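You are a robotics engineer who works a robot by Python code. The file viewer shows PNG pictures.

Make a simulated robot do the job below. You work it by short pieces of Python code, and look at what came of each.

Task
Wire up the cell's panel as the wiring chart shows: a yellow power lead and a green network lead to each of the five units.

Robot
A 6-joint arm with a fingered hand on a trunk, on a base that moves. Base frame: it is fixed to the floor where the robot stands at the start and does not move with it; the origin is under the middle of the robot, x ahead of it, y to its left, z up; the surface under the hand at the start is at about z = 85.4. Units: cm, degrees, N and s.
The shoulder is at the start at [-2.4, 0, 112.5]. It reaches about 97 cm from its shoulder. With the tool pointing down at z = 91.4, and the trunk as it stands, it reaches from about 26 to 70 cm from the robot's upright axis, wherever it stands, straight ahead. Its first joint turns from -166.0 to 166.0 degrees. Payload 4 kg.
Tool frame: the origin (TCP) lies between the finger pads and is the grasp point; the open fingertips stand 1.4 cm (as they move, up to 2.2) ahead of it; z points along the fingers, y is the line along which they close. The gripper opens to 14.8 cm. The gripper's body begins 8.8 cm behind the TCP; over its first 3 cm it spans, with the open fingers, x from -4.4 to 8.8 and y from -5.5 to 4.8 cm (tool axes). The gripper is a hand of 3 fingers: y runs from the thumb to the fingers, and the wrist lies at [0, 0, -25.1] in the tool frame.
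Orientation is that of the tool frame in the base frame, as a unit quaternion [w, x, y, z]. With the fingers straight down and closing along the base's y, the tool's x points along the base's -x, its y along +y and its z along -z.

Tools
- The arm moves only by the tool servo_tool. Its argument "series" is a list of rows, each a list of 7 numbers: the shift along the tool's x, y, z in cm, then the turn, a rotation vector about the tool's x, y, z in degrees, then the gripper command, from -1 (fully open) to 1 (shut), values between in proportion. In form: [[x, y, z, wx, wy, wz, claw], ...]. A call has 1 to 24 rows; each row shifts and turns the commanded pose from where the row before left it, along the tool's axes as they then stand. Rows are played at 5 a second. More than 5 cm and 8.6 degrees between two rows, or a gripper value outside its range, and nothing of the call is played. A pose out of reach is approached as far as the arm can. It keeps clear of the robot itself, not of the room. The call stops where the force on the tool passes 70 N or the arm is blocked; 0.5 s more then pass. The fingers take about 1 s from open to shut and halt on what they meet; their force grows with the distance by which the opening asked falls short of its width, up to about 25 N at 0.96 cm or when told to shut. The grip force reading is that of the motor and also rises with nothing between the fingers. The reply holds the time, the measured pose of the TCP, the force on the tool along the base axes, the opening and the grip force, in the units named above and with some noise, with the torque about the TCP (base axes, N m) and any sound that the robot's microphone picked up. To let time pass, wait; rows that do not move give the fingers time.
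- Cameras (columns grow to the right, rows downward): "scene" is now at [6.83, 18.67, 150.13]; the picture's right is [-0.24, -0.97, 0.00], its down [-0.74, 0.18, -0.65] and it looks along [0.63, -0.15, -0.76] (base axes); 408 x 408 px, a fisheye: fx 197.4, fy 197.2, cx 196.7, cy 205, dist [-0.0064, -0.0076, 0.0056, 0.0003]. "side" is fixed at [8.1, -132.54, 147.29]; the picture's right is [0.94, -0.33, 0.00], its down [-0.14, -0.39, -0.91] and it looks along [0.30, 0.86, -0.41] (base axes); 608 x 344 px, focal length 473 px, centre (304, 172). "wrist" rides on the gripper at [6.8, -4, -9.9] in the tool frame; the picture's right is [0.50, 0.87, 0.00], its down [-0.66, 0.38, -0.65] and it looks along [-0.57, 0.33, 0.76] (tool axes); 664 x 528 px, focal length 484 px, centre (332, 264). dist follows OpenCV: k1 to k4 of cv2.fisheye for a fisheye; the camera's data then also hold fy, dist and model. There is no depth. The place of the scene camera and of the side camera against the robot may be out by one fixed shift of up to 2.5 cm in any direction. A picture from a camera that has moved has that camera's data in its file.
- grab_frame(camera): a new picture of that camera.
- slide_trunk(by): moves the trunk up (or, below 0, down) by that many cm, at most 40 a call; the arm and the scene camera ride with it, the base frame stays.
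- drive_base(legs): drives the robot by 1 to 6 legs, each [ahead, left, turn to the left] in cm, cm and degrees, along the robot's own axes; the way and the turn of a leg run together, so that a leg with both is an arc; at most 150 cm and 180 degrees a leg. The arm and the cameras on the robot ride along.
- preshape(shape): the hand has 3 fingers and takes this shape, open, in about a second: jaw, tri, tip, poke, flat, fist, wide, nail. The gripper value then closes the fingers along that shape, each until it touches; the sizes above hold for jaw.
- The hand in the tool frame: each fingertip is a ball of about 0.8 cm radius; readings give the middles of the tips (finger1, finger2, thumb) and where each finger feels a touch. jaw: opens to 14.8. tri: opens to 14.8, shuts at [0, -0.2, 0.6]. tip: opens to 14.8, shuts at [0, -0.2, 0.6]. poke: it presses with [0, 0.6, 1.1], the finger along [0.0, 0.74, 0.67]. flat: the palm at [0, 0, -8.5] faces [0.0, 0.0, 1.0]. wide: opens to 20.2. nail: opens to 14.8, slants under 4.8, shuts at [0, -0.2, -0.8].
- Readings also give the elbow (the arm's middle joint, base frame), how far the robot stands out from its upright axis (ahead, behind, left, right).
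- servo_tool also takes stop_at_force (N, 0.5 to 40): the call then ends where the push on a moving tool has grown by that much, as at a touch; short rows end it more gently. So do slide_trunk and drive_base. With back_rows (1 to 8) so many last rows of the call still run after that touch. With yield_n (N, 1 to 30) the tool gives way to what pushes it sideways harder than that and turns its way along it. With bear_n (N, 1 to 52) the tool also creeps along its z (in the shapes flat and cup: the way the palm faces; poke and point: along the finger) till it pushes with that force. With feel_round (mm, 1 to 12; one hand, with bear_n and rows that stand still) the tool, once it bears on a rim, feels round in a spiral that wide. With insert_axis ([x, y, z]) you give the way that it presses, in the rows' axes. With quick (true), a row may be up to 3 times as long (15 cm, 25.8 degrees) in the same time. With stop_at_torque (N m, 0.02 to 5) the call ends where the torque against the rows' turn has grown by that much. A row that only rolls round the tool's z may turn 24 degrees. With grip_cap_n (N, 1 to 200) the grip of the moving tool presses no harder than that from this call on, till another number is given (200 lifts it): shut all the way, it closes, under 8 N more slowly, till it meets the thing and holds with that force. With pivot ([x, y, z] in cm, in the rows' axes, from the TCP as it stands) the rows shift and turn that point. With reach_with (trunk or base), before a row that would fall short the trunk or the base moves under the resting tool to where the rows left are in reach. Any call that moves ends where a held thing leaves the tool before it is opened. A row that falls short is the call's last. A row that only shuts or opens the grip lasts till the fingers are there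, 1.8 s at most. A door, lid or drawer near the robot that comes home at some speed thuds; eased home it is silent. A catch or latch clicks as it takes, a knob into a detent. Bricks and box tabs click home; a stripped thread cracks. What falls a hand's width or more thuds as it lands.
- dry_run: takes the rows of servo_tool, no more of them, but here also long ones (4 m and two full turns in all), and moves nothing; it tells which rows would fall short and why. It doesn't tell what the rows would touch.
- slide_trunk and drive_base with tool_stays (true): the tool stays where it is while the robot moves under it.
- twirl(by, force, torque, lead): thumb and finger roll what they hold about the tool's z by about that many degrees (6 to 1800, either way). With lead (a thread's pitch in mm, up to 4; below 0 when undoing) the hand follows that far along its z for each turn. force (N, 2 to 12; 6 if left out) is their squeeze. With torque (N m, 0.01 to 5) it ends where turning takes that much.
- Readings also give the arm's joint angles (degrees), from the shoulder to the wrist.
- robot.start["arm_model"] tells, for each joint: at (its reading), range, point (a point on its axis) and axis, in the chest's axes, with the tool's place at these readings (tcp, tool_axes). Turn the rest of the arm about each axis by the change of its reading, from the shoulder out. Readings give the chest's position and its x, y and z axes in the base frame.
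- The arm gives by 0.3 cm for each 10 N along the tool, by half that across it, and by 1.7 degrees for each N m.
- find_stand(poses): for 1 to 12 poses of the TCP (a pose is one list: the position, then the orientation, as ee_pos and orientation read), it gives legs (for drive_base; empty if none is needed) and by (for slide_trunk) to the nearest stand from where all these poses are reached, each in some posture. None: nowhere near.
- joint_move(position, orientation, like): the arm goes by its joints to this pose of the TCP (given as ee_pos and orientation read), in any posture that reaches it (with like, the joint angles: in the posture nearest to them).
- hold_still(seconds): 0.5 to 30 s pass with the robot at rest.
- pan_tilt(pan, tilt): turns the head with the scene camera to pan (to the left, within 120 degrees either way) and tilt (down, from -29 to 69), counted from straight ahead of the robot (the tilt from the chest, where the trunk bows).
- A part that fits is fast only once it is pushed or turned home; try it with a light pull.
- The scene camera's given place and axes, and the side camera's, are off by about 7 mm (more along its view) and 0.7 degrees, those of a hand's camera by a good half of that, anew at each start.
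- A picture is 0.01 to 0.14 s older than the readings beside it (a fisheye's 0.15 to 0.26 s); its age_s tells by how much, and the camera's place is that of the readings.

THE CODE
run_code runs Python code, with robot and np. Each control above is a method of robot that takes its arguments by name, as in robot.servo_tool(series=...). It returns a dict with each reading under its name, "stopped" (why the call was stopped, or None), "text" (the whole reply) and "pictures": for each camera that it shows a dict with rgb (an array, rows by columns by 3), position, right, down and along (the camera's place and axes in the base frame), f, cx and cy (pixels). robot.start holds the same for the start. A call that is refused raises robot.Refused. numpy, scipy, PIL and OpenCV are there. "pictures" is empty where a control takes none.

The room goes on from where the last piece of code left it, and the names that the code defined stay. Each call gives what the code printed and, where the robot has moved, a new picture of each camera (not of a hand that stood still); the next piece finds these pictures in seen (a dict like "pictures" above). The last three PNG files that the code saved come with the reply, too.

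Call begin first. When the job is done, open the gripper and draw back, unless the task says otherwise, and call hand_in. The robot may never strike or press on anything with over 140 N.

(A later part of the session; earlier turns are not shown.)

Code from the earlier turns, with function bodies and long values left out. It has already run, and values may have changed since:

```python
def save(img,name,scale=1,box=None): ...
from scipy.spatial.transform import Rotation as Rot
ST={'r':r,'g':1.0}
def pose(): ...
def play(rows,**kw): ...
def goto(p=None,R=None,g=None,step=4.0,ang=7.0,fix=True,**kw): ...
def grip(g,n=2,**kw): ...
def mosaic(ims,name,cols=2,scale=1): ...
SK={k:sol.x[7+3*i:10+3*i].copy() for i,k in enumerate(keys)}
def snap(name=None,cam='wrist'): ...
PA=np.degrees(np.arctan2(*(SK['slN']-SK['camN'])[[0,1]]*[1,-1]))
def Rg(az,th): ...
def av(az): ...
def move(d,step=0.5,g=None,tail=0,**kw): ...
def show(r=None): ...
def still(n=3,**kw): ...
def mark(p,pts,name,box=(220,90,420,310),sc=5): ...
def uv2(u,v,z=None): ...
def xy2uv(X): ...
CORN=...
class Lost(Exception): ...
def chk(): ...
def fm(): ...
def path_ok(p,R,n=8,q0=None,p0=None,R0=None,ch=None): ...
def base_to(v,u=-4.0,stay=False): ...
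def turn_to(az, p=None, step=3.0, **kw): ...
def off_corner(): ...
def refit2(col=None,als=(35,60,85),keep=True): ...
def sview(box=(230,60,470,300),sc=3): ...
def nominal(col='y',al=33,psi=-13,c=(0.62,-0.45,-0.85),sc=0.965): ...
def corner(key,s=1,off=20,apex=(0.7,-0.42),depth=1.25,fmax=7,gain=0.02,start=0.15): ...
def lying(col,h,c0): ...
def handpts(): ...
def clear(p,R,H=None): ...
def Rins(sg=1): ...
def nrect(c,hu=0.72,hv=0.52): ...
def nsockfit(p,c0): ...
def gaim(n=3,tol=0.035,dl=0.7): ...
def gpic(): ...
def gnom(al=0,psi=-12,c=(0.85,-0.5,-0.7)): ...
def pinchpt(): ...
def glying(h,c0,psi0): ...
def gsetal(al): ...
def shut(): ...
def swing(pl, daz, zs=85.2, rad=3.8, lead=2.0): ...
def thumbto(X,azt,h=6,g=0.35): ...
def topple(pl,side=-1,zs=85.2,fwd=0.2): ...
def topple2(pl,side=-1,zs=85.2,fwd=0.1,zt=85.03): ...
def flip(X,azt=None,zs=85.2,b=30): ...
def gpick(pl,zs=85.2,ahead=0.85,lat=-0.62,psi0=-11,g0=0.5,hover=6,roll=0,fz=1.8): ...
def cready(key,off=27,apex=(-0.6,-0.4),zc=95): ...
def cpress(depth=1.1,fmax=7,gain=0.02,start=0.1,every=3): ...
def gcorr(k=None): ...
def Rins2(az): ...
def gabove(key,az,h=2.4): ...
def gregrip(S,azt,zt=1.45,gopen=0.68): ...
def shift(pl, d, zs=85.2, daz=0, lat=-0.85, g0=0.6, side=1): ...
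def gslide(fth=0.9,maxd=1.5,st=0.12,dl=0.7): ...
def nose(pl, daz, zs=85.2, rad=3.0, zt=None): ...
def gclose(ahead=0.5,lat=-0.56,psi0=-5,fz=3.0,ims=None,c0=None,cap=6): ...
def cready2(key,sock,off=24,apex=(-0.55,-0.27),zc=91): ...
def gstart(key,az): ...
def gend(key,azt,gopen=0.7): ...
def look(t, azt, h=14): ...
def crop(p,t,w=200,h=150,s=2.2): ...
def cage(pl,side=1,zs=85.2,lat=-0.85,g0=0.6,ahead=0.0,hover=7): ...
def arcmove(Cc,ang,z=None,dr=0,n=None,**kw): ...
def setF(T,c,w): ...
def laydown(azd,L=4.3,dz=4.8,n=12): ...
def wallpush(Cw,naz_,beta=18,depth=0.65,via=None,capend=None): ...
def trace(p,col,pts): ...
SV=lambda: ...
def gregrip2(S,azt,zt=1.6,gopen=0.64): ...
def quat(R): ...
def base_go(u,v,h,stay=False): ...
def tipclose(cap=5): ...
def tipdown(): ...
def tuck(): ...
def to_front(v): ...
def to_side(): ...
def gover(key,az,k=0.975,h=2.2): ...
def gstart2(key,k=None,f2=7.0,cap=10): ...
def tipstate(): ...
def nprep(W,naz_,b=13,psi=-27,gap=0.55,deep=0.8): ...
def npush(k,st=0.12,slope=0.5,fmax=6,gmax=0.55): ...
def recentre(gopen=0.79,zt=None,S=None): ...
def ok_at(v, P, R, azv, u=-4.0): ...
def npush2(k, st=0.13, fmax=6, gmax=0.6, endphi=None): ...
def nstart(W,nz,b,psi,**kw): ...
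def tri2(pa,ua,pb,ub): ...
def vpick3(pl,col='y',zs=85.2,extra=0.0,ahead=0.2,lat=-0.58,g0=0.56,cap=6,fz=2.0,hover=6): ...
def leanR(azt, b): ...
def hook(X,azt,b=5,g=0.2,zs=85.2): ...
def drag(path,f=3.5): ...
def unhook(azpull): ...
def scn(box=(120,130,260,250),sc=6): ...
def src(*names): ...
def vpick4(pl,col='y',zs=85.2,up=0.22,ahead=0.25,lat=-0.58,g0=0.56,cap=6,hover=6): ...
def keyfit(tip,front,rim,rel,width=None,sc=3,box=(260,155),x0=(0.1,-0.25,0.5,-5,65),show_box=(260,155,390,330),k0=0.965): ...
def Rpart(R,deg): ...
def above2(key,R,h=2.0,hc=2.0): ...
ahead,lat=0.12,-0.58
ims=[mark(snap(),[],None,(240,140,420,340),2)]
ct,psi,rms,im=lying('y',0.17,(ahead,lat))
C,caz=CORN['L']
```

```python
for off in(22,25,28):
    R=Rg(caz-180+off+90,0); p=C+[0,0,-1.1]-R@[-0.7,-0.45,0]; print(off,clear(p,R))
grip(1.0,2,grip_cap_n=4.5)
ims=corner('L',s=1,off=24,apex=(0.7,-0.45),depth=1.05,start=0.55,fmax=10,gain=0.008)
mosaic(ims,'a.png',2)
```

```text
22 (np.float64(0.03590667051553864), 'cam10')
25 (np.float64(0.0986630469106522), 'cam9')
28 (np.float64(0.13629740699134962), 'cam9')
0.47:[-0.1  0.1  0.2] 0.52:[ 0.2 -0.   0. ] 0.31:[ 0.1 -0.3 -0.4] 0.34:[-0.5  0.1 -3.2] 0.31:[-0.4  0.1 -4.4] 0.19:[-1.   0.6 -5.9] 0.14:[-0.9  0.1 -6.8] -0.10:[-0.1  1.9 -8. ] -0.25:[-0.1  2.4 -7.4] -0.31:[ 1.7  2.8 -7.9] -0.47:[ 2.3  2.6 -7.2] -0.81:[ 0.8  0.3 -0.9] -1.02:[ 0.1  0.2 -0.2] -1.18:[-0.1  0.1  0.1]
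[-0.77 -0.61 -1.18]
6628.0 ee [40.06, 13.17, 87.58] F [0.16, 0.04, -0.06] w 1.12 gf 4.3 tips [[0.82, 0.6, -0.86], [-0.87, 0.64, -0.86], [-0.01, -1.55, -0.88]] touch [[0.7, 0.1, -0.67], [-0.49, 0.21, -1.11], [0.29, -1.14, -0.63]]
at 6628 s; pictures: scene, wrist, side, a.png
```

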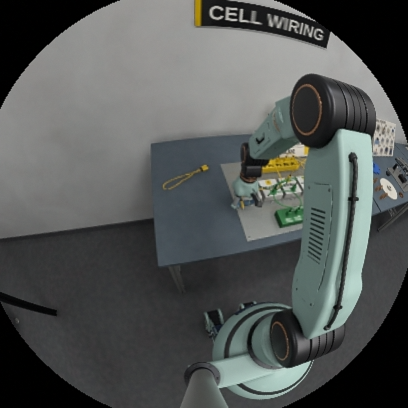

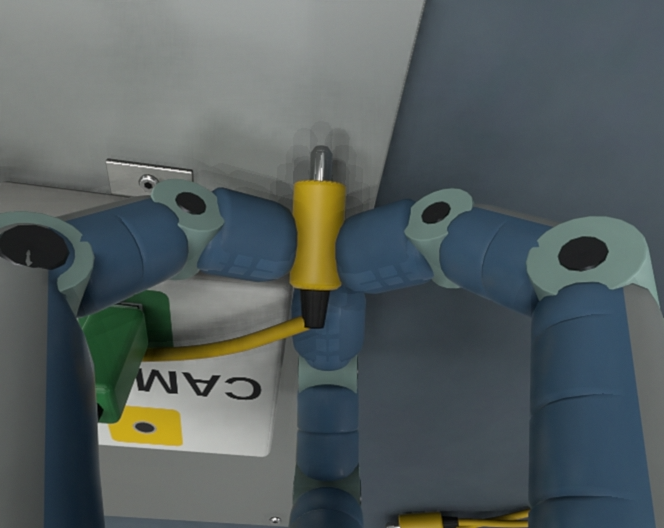

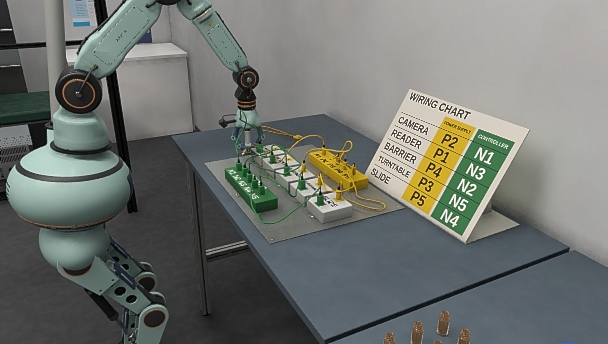

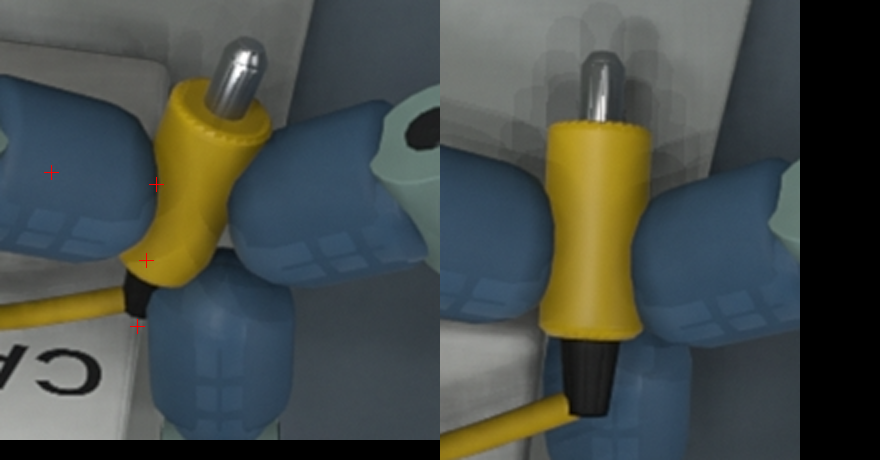

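```python
grip(1.0,2,grip_cap_n=5.5); off_corner(); show()
i1=nominal(psi=-30,al=35,c=(0.6,-0.5,-0.7)); i2=refit2(als=(35,))
mosaic([i1,i2],'a.png',2)
```

```text
6631.1 ee [39.48, 13.55, 92.3] F [-0.11, 0.06, 0.01] w 1.05 gf 5.5 tips [[0.97, 0.68, -0.9], [-0.75, 0.64, -0.9], [-0.01, -1.55, -0.88]] touch [[0.64, 0.08, -0.75], [-0.39, 0.14, -1.08], [0.26, -1.11, -0.58]]
alpha 46 psi -29 rms 0.25 k 0.978 T [ 2.16 -1.35  0.99] c [ 0.84 -0.61 -0.57] gcen [ 0.13 -0.28]
at 6631 s; pictures: scene, wrist, side, a.png
```

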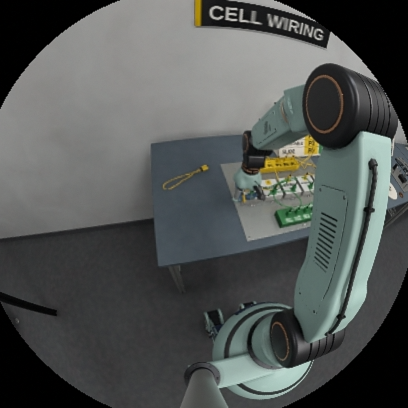

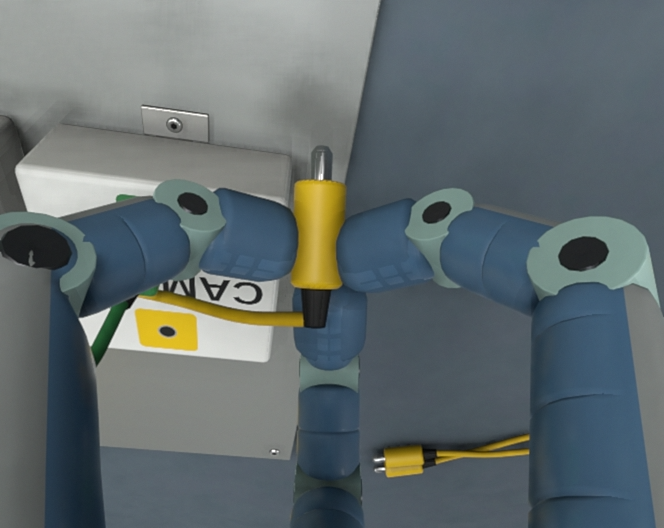

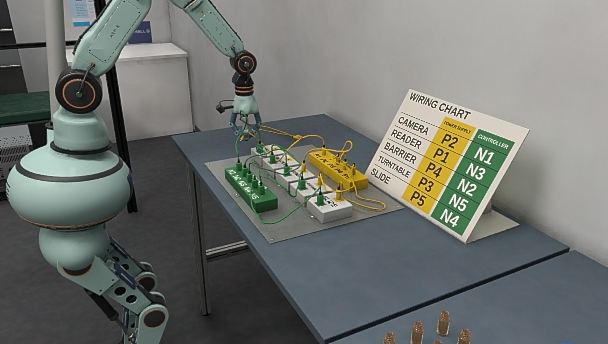

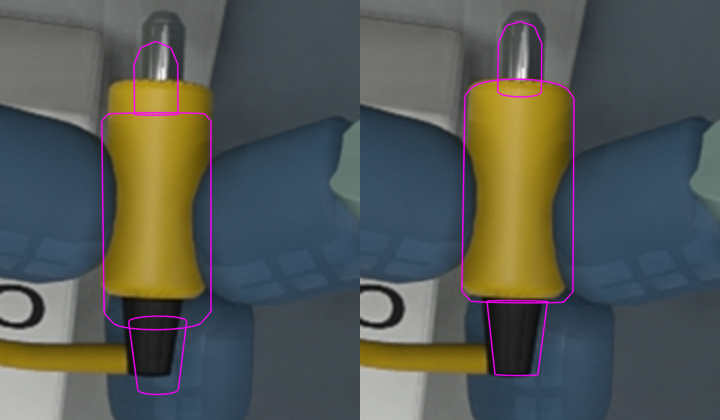

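```python
turn_to(PA+235,uv2(47,11,94),step=1.2); chk()
turn_to(PA+229,uv2(55,7,94),step=1.2); chk()
base_to(-12,u=-4,stay=True); chk(); show()
save(sview((180,90,400,230),4),'b.png'); save(scn((90,130,270,270),5),'c.png')
```

```text
base None [ -4.88 -11.96] 7.1 [53.43, 14.82, 93.89]
6640.3 ee [53.43, 14.82, 93.89] F [0.4, -0.7, 0.4] w 1.07 gf 5.8 tips [[0.87, 0.69, -0.92], [-0.76, 0.54, -0.97], [-0.01, -1.55, -0.88]] touch [[0.71, 0.05, -0.8], [-0.37, 0.21, -1.04], [0.21, -0.96, -0.65]]
at 6640 s; pictures: scene, wrist, side, b.png, c.png
```

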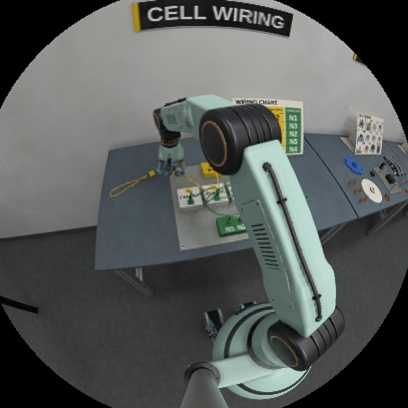

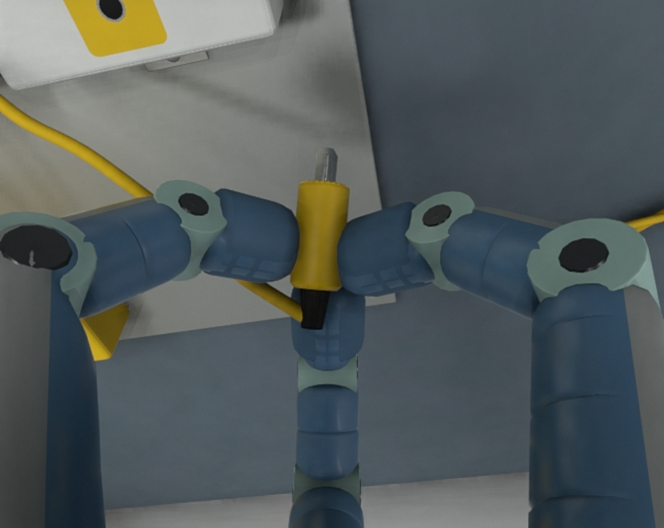

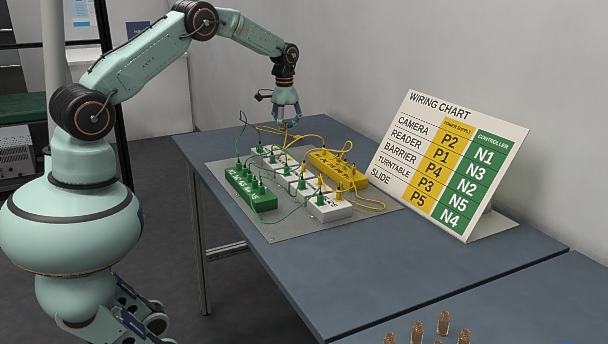

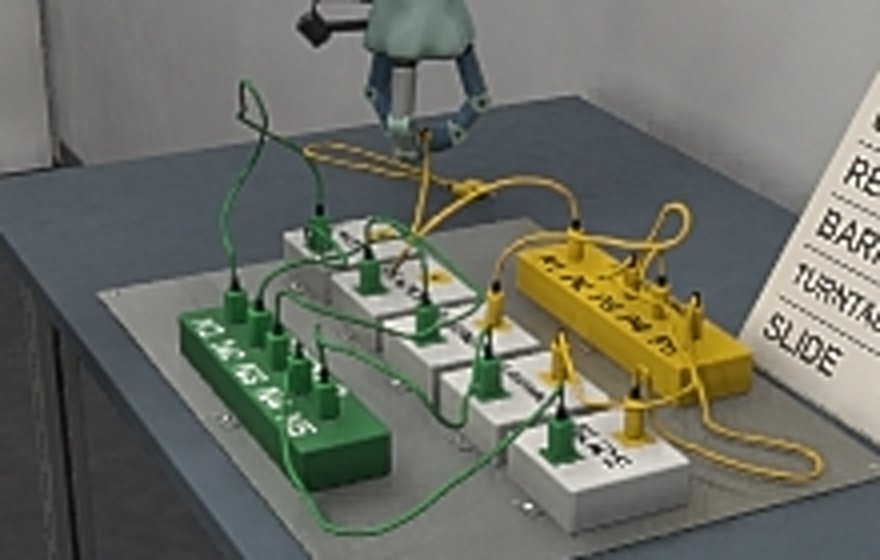

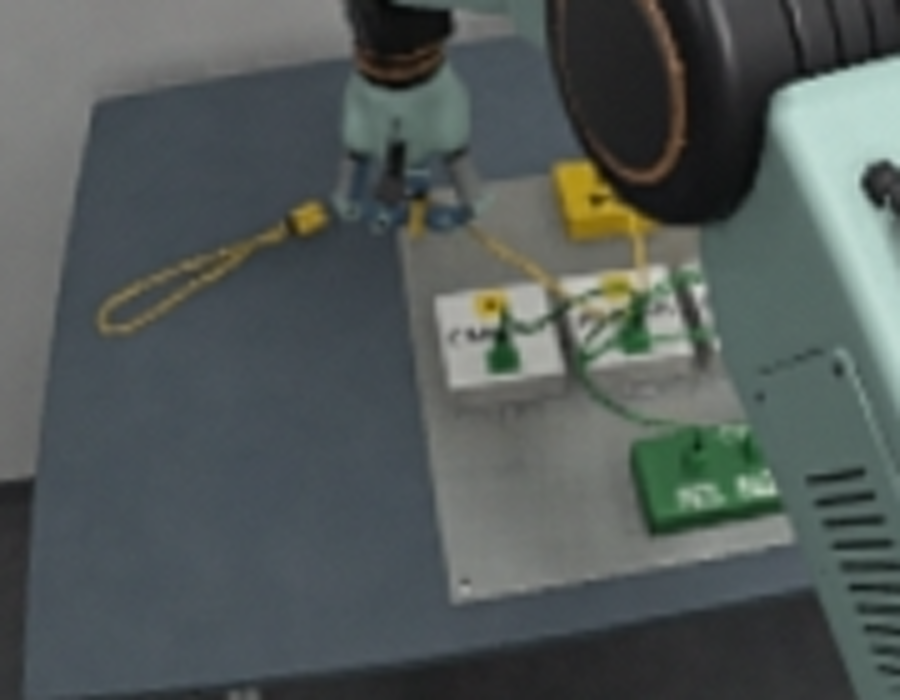

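```python
base_to(8,u=-4,stay=True); chk()
P1=SK['P1'].copy(); dpull=av(PA+118)
turn_to(PA+208,P1+dpull*26+[0,0,5.5],step=1.2); chk()
Rl=Rot.from_rotvec(np.cross([0,0,1.],-dpull)*np.radians(35)).as_matrix()@Rg(PA+208,0)
p=P1+dpull*32+[0,0,5.5]; print(path_ok(p,Rl)[0],clear(p,Rl),path_ok(P1+dpull*41+[0,0,5.5],Rl)[0])
goto(p,Rl,step=1.0,ang=4,stop_at_force=2.5); chk(); f0=still(3); print(f0); show()
save(sview((180,90,400,230),4),'b.png')
```

```text
base None [-4.24  8.26] 7.9 [53.65, 14.7, 94.03]
43.403378595514766 (np.float64(7.411306049067392), 'panel') 45.932050695649366
[ 0.06 -0.25 -0.28]
6650.5 ee [43.25, 25.13, 94.3] F [0.06, -0.25, -0.28] w 1.04 gf 5.8 tips [[0.87, 0.69, -0.92], [-0.74, 0.55, -0.83], [-0.01, -1.55, -0.88]] touch [[0.6, 0.15, -0.75], [-0.28, 0.19, -0.96], [0.2, -0.95, -0.84]]
at 6651 s; pictures: scene, wrist, side, b.png
```

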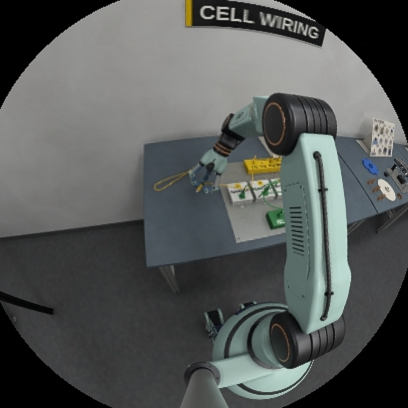

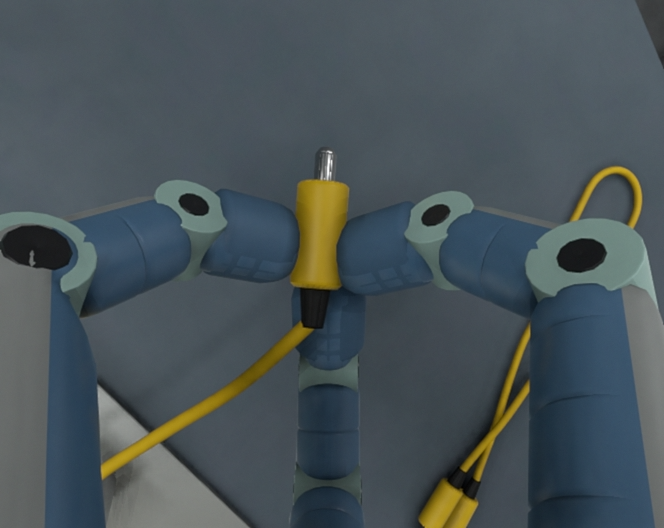

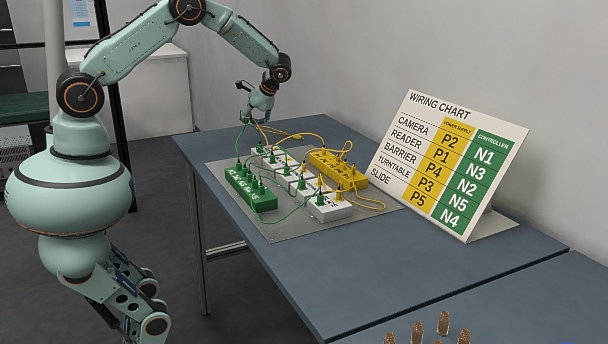

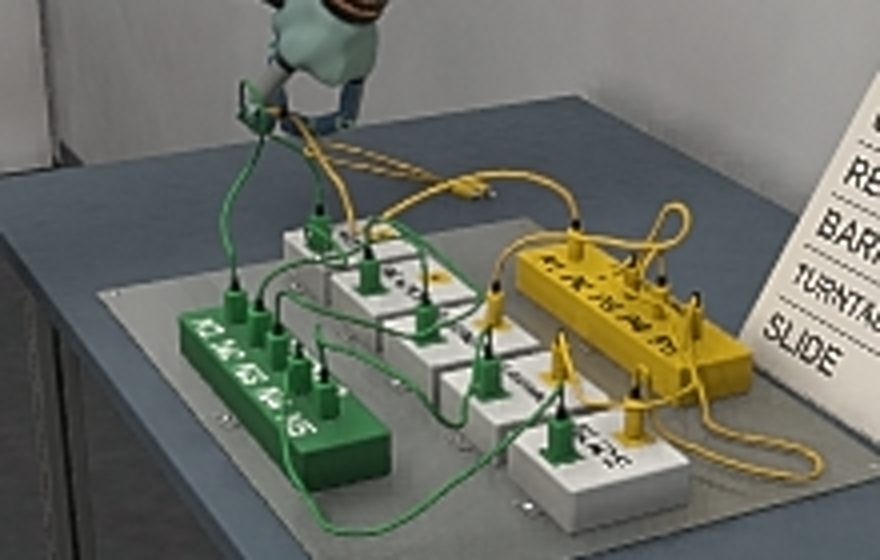

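```python
out=[]
for i in range(22):
    d=(pose()[0]-P1)@dpull
    move(dpull*(1.0 if d<38.5 else 0.4),0.5,tail=3); f=fm()-f0; out.append('%.1f:%.1f'%((pose()[0]-P1)@dpull,-f@dpull)); chk()
    if -f@dpull>1.4: break
print(' '.join(out)); show(); save(sview((180,90,400,230),4),'b.png')
```

```text
33.1:-0.3 33.9:-0.5 35.0:-0.3 35.9:-0.2 36.9:-0.1 38.0:0.2 38.8:0.1 39.2:-0.1 39.7:-0.3 40.1:0.1 40.6:-0.3 40.9:-0.0 41.4:0.6 41.7:0.7 42.2:1.0 42.7:2.3
6667.8 ee [37.01, 33.82, 94.37] F [1.52, -1.99, -0.25] w 1.03 gf 5.7 tips [[0.87, 0.69, -0.92], [-0.9, 0.51, -0.88], [0.01, -1.53, -0.84]] touch [[0.78, 0.12, -0.8], [-0.41, 0.2, -0.97], [0.2, -1.01, -0.87]]
at 6668 s; pictures: scene, wrist, side, b.png
```

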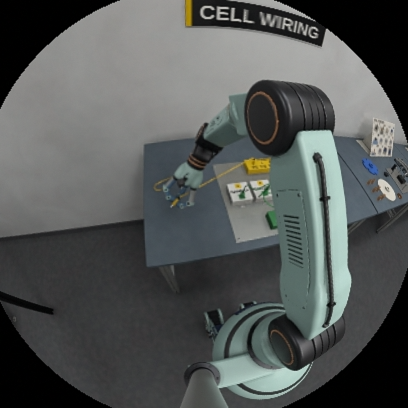

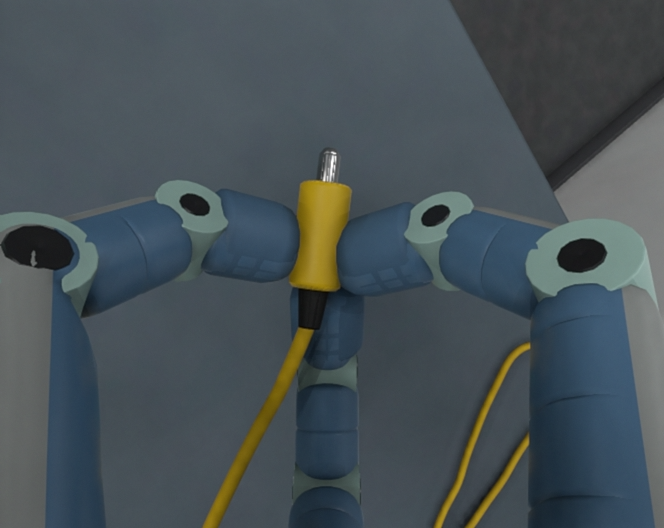

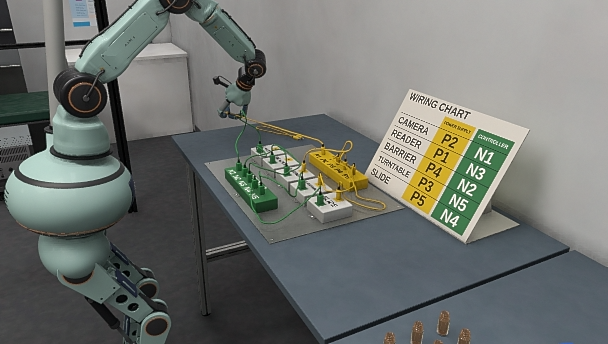

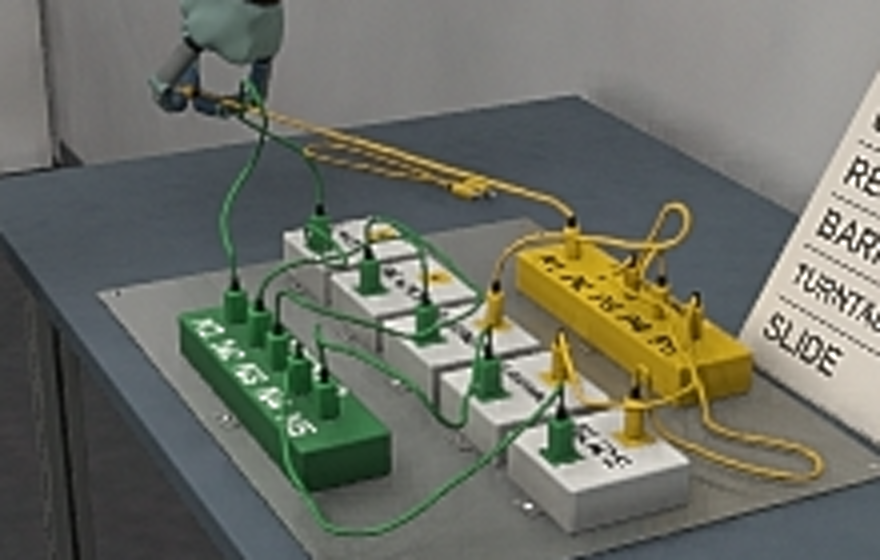

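```python
goto(P1+dpull*41.0+[0,0,5.5],Rl,step=0.5); chk()
goto(P1+dpull*37+[0,0,5.0],Rg(PA+208,0),step=0.5,ang=4); chk()
goto(P1+dpull*30+[0,0,5.0],Rg(PA+212,0),step=1.0,ang=4); chk(); show()
save(sview((180,70,400,230),4),'b.png'); save(scn((110,130,290,270),5),'c.png')
```

```text
6673.0 ee [44.24, 23.41, 93.58] F [0.8, 1.1, -0.2] w 1.03 gf 5.6 tips [[0.87, 0.69, -0.92], [-0.9, 0.51, -0.88], [0.01, -1.53, -0.84]] touch [[0.62, 0.1, -0.76], [-0.22, 0.06, -1.07], [0.2, -1.02, -0.87]]
at 6673 s; pictures: scene, wrist, side, b.png, c.png
```

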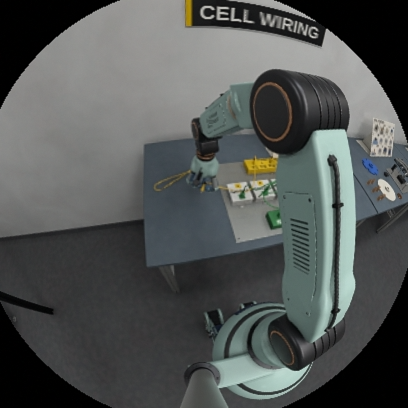

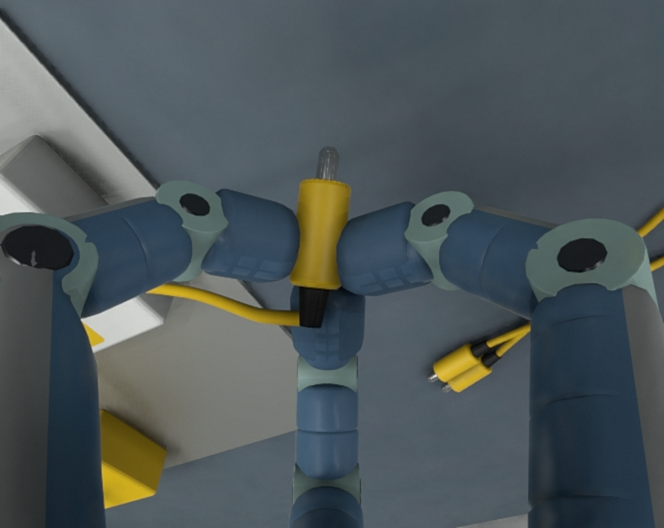

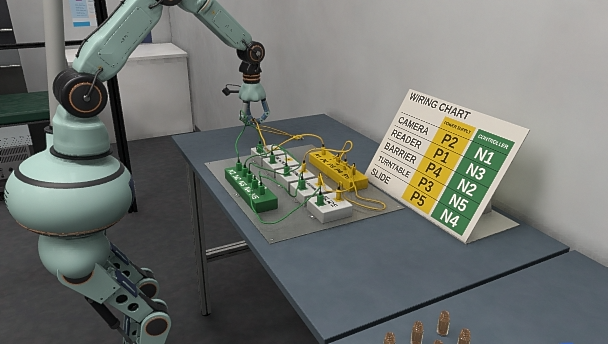

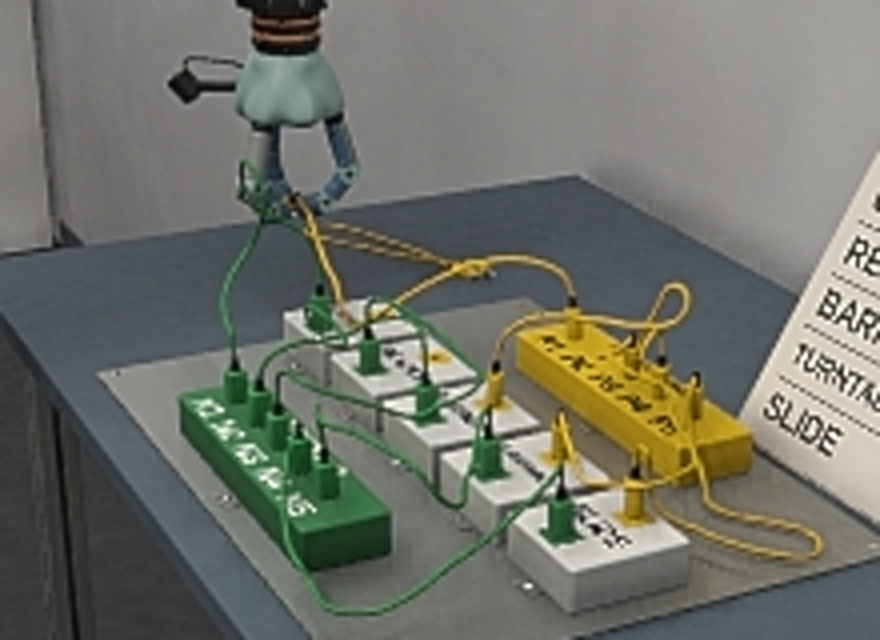

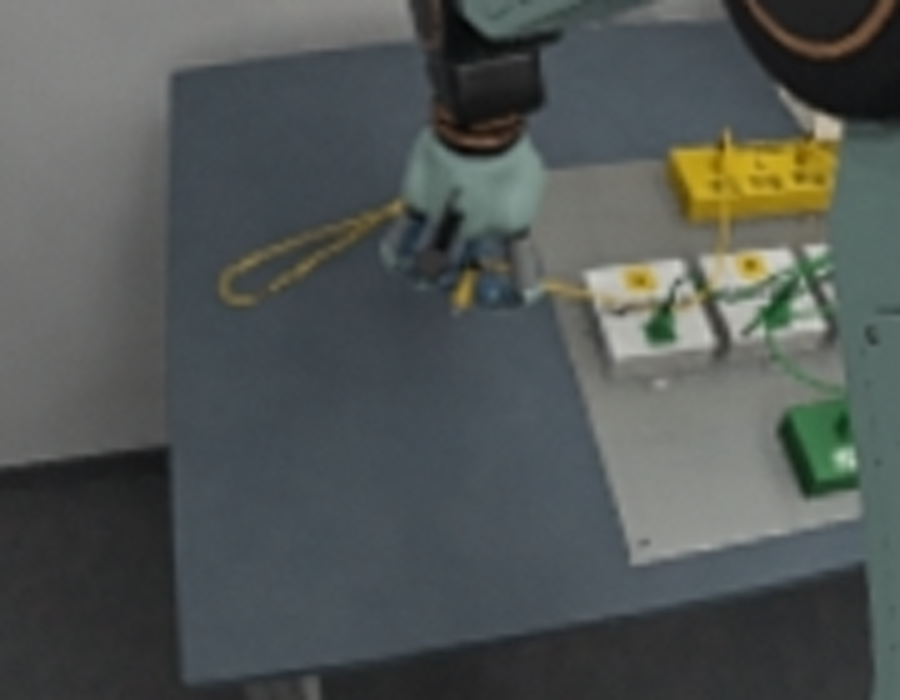

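```python
turn_to(PA+205,uv2(51,15,90.6),step=1.0); chk()
base_to(-12,u=-3.5,stay=True); chk()
turn_to(PA+208,uv2(54.5,9,90.3),step=1.0); chk(); show()
i2=refit2(als=(35,)); save(i2,'a.png')
save(sview((180,70,400,230),4),'b.png'); save(scn((90,130,270,270),5),'c.png')
```

```text
base None [ -3.75 -12.13] 7.6 [48.54, 21.83, 90.67]
6681.4 ee [52.89, 16.17, 90.16] F [0.2, 0.8, -1.3] w 1.03 gf 5.3 tips [[0.87, 0.69, -0.92], [-0.9, 0.51, -0.88], [0.01, -1.53, -0.84]] touch [[0.69, 0.02, -0.92], [-0.31, 0.11, -0.98], [0.21, -1.04, -0.84]]
alpha 46 psi -23 rms 0.25 k 0.974 T [ 2.22 -1.15  1.04] c [ 0.85 -0.56 -0.52] gcen [ 0.07 -0.28]
at 6681 s; pictures: scene, wrist, side, a.png, b.png, c.png
```

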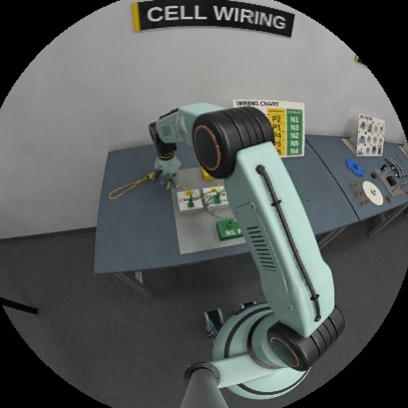

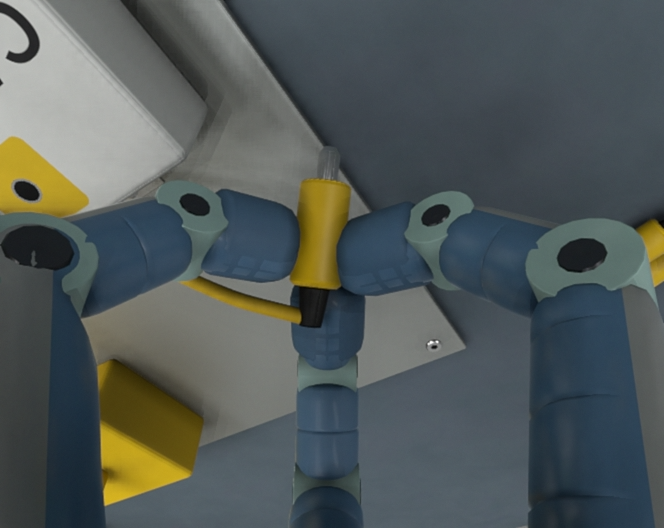

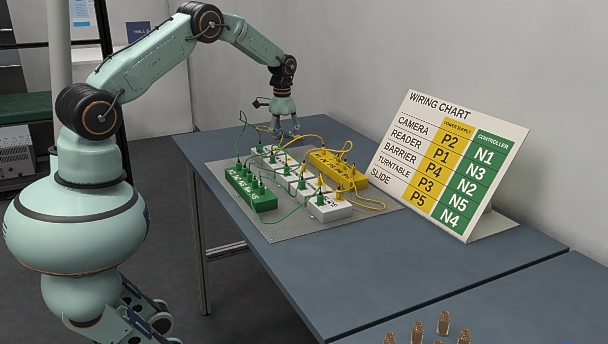

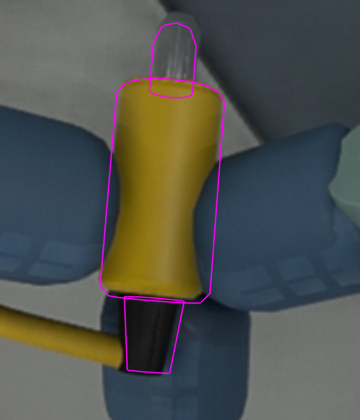

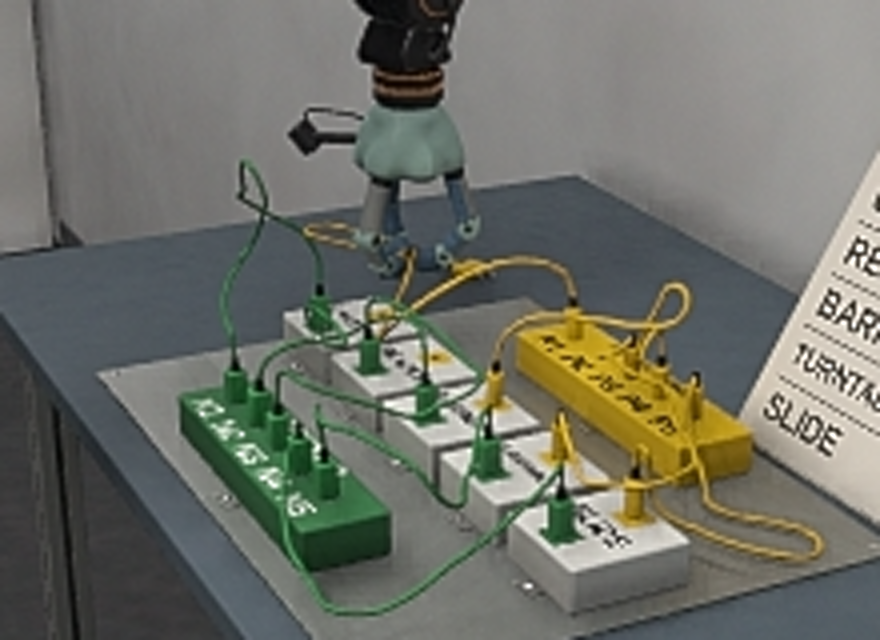

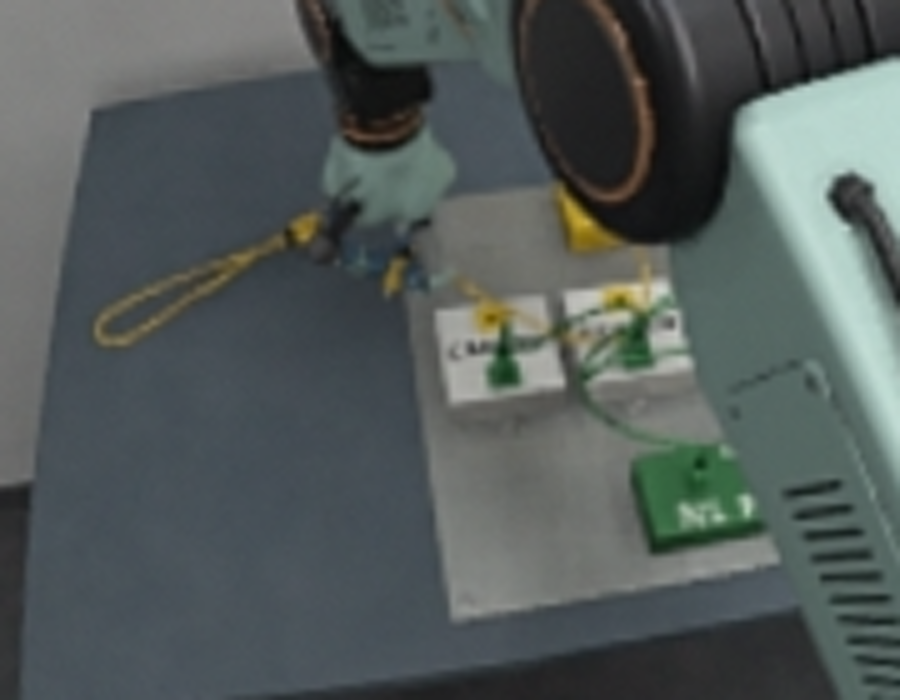

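```python
nz=PA+156; W=uv2(50.8,5.4,88.76); n=av(nz)
turn_to(nz+65,uv2(54.4,4.6,90.3),step=0.6); chk()
grip(0.88,3,grip_cap_n=6); show(); chk(); i0=refit2(als=(40,))
R=Rot.from_rotvec(np.cross([0,0,1.],n)*np.radians(16)).as_matrix()@Rg(nz-25+90,0); print(path_ok(W-n*3+[0,0,0.9],R)[0],path_ok(W-n*0.5+[0,0,1.3],R)[0],clear(W-n*0.5+[0,0,1.3],R))
i1=nstart(W,nz,16,-25,gap=0.7,deep=0.75); show(); mosaic([i0,i1],'a.png',2)
```

```text
6684.1 ee [53.41, 11.7, 90.34] F [0.25, 0.14, -0.13] w 0.94 gf 3.3 tips [[0.89, 0.77, -0.84], [-0.78, 0.65, -0.8], [0.01, -1.53, -0.84]] touch [[0.71, 0.16, -0.94], [-0.25, 0.18, -0.93], [0.23, -1.03, -0.75]]
alpha 46 psi -24 rms 0.26 k 0.980 T [ 2.21 -1.14  1.08] c [ 0.84 -0.52 -0.5 ] gcen [ 0.12 -0.26]
29.665316481028214 28.495920415083184 (np.float64(1.1267329500835757), 'cam18')
h 0.98 pin below top 0.75
f0 [-0.3   0.15  0.06]
{'sc': None, 'off': np.float64(1.339996497014204), 'L': np.float64(2.639285416019989), 'phi': np.float64(30.511537454355093)}
6688.9 ee [52.33, 11.42, 89.58] F [-0.3, 0.15, 0.06] w 1.02 gf 3.7 tips [[0.89, 0.77, -0.84], [-0.81, 0.55, -0.86], [0.02, -1.56, -0.84]] touch [[0.65, 0.11, -0.74], [-0.25, 0.09, -1.01], [0.19, -1.01, -0.72]]
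at 6689 s; pictures: scene, wrist, side, a.png
```

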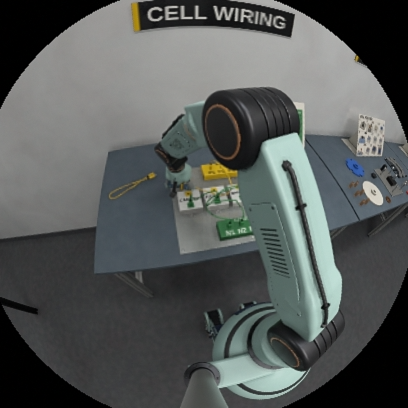

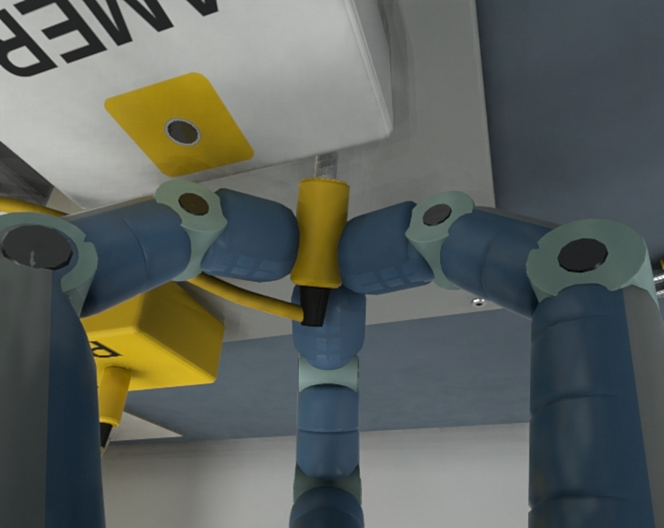

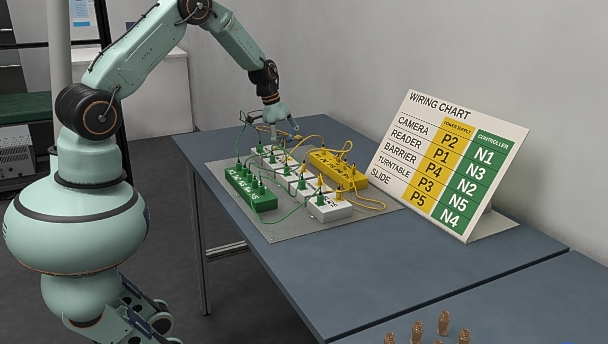

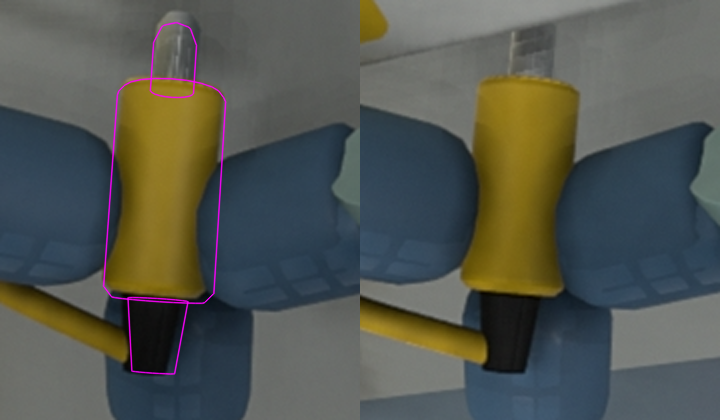

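```python
ims=[]
o=npush2(5,gmax=0.4); ims.append(mark(snap(),[],None,(240,140,420,350),2))
o=npush2(2,gmax=0.4); ims.append(mark(snap(),[],None,(240,140,420,350),2))
show(); mosaic(ims,'a.png',3)
```

```text
s 0.22 z 0.05 fn -0.5 fz -0.9 | d 2.49 r2 0.98 gc 0.28 gf 3.6 phi 31 [True, True, True]
s 0.28 z 0.03 fn -0.3 fz -0.7 | d 2.49 r2 0.98 gc 0.28 gf 3.7 phi 31 [True, True, True]
s 0.43 z 0.01 fn -0.5 fz 0.3 | d 2.49 r2 0.98 gc 0.28 gf 3.5 phi 31 [True, True, True]
s 0.46 z 0.12 fn -1.1 fz -0.2 | d 2.49 r2 0.98 gc 0.28 gf 3.6 phi 31 [True, True, True]
s 0.54 z 0.12 fn -2.0 fz 0.2 | d 2.49 r2 0.98 gc 0.28 gf 3.9 phi 26 [True, True, True]
s 0.71 z 0.20 fn -3.3 fz 0.7 | d 2.49 r2 0.98 gc 0.28 gf 3.6 phi 24 [True, True, True]
s 0.81 z 0.22 fn -3.2 fz 1.5 | d 2.49 r2 0.98 gc 0.28 gf 3.5 phi 20 [True, True, True]
6695.2 ee [51.57, 11.7, 89.8] F [2.99, -0.15, 1.56] w 1.05 gf 3.5 tips [[0.89, 0.77, -0.84], [-0.81, 0.55, -0.86], [0.02, -1.56, -0.84]] touch [[0.65, 0.18, -0.61], [-0.26, 0.22, -1.12], [0.29, -0.93, -0.53]]
at 6695 s; pictures: scene, wrist, side, a.png
```

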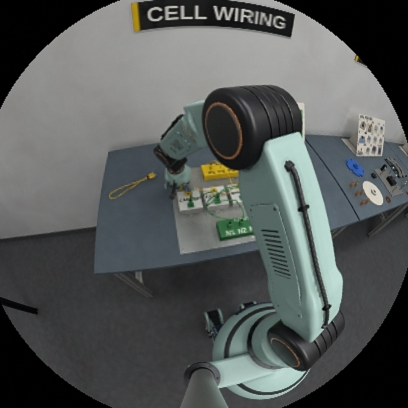

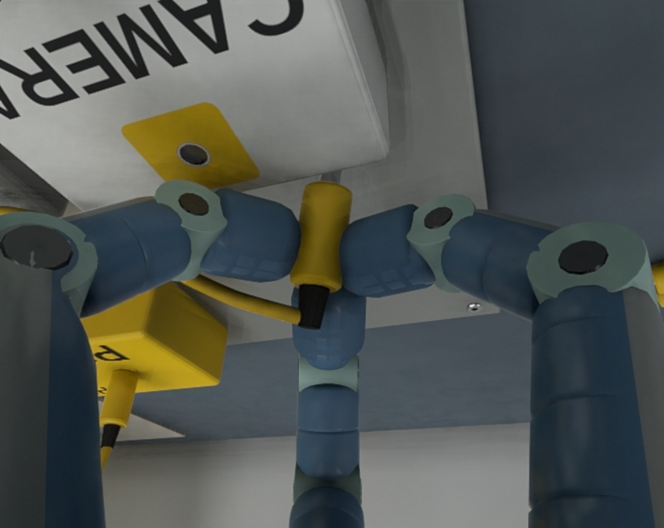

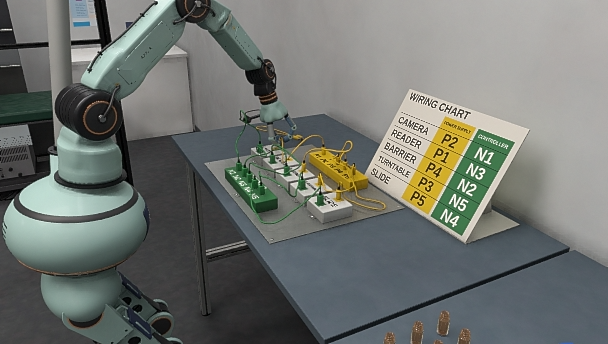

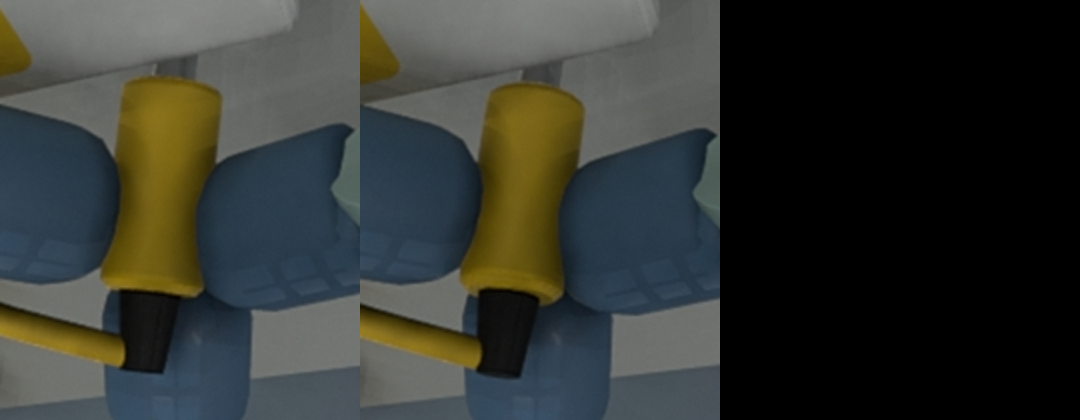

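```python
ims=[]
for j in range(2):
    o=npush2(2,gmax=0.4); ims.append(mark(snap(),[],None,(240,140,420,350),2))
show(); mosaic(ims,'a.png',3)
```

```text
s 1.07 z 0.31 fn -2.6 fz 1.7 | d 2.40 r2 0.98 gc 0.23 gf 3.9 phi 17 [True, True, True]
s 1.19 z 0.36 fn -2.1 fz 1.4 | d 2.49 r2 0.93 gc 0.32 gf 3.8 phi 12 [True, True, True]
s 1.26 z 0.27 fn -1.9 fz 1.4 | d 2.49 r2 0.93 gc 0.32 gf 3.5 phi 9 [True, True, True]
s 1.34 z 0.31 fn -1.4 fz 1.1 | d 2.49 r2 0.93 gc 0.32 gf 3.7 phi 7 [True, True, True]
6698.8 ee [51.05, 11.8, 89.89] F [1.06, -0.18, 1.21] w 1.05 gf 3.7 tips [[0.8, 0.8, -0.87], [-0.77, 0.52, -0.84], [0.02, -1.56, -0.84]] touch [[0.64, 0.18, -0.62], [-0.36, 0.02, -1.13], [0.32, -0.89, -0.69]]
at 6699 s; pictures: scene, wrist, side, a.png
```

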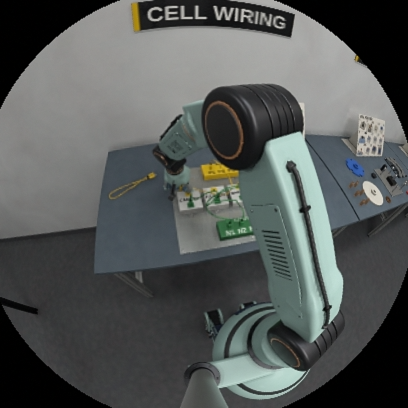

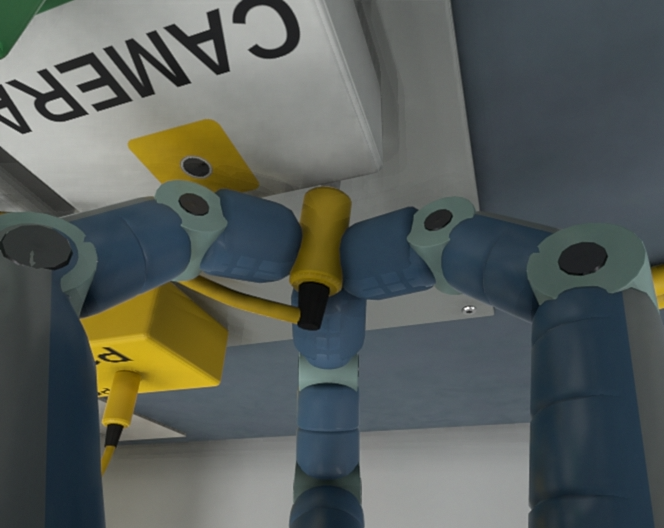

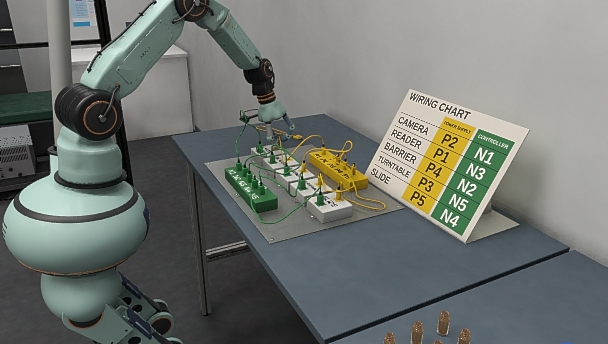

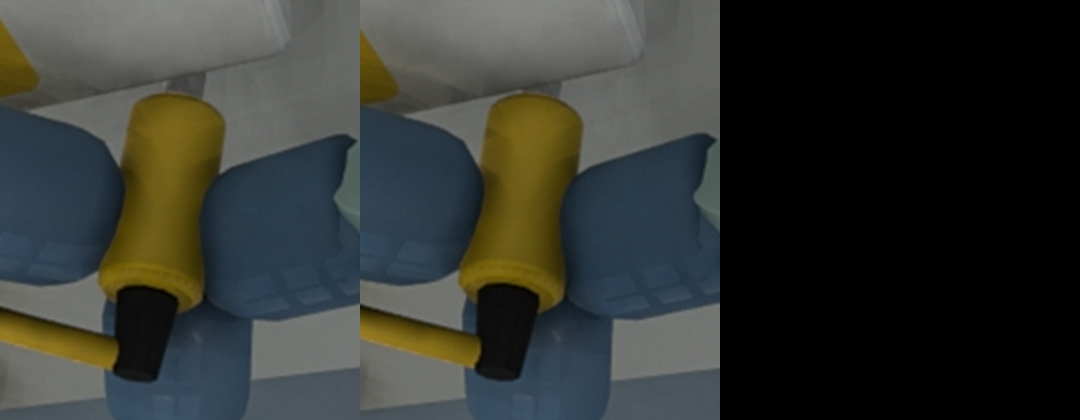

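```python
ims=[]
for j in range(3):
    o=npush2(1,gmax=0.42); ims.append(mark(snap(),[],None,(240,140,420,350),2))
show(); mosaic(ims,'a.png',3)
```

```text
s 1.47 z 0.35 fn -1.0 fz 0.5 | d 2.49 r2 0.93 gc 0.32 gf 3.2 phi 6 [True, True, True]
s 1.61 z 0.46 fn -1.7 fz -0.0 | d 2.53 r2 0.99 gc 0.28 gf 3.2 phi 3 [True, False, True]
s 1.79 z 0.39 fn -1.3 fz 0.7 | d 2.53 r2 0.98 gc 0.29 gf 2.0 phi -0 [True, False, True]
6701.5 ee [50.63, 11.98, 89.97] F [1.26, 0.78, 0.74] w 1.0 gf 2.0 tips [[0.8, 0.8, -0.87], [-0.8, 0.57, -0.87], [0.09, -1.63, -0.72]] touch [[0.59, 0.17, -0.32], None, [0.18, -1.0, -0.78]]
at 6702 s; pictures: scene, wrist, side, a.png
```

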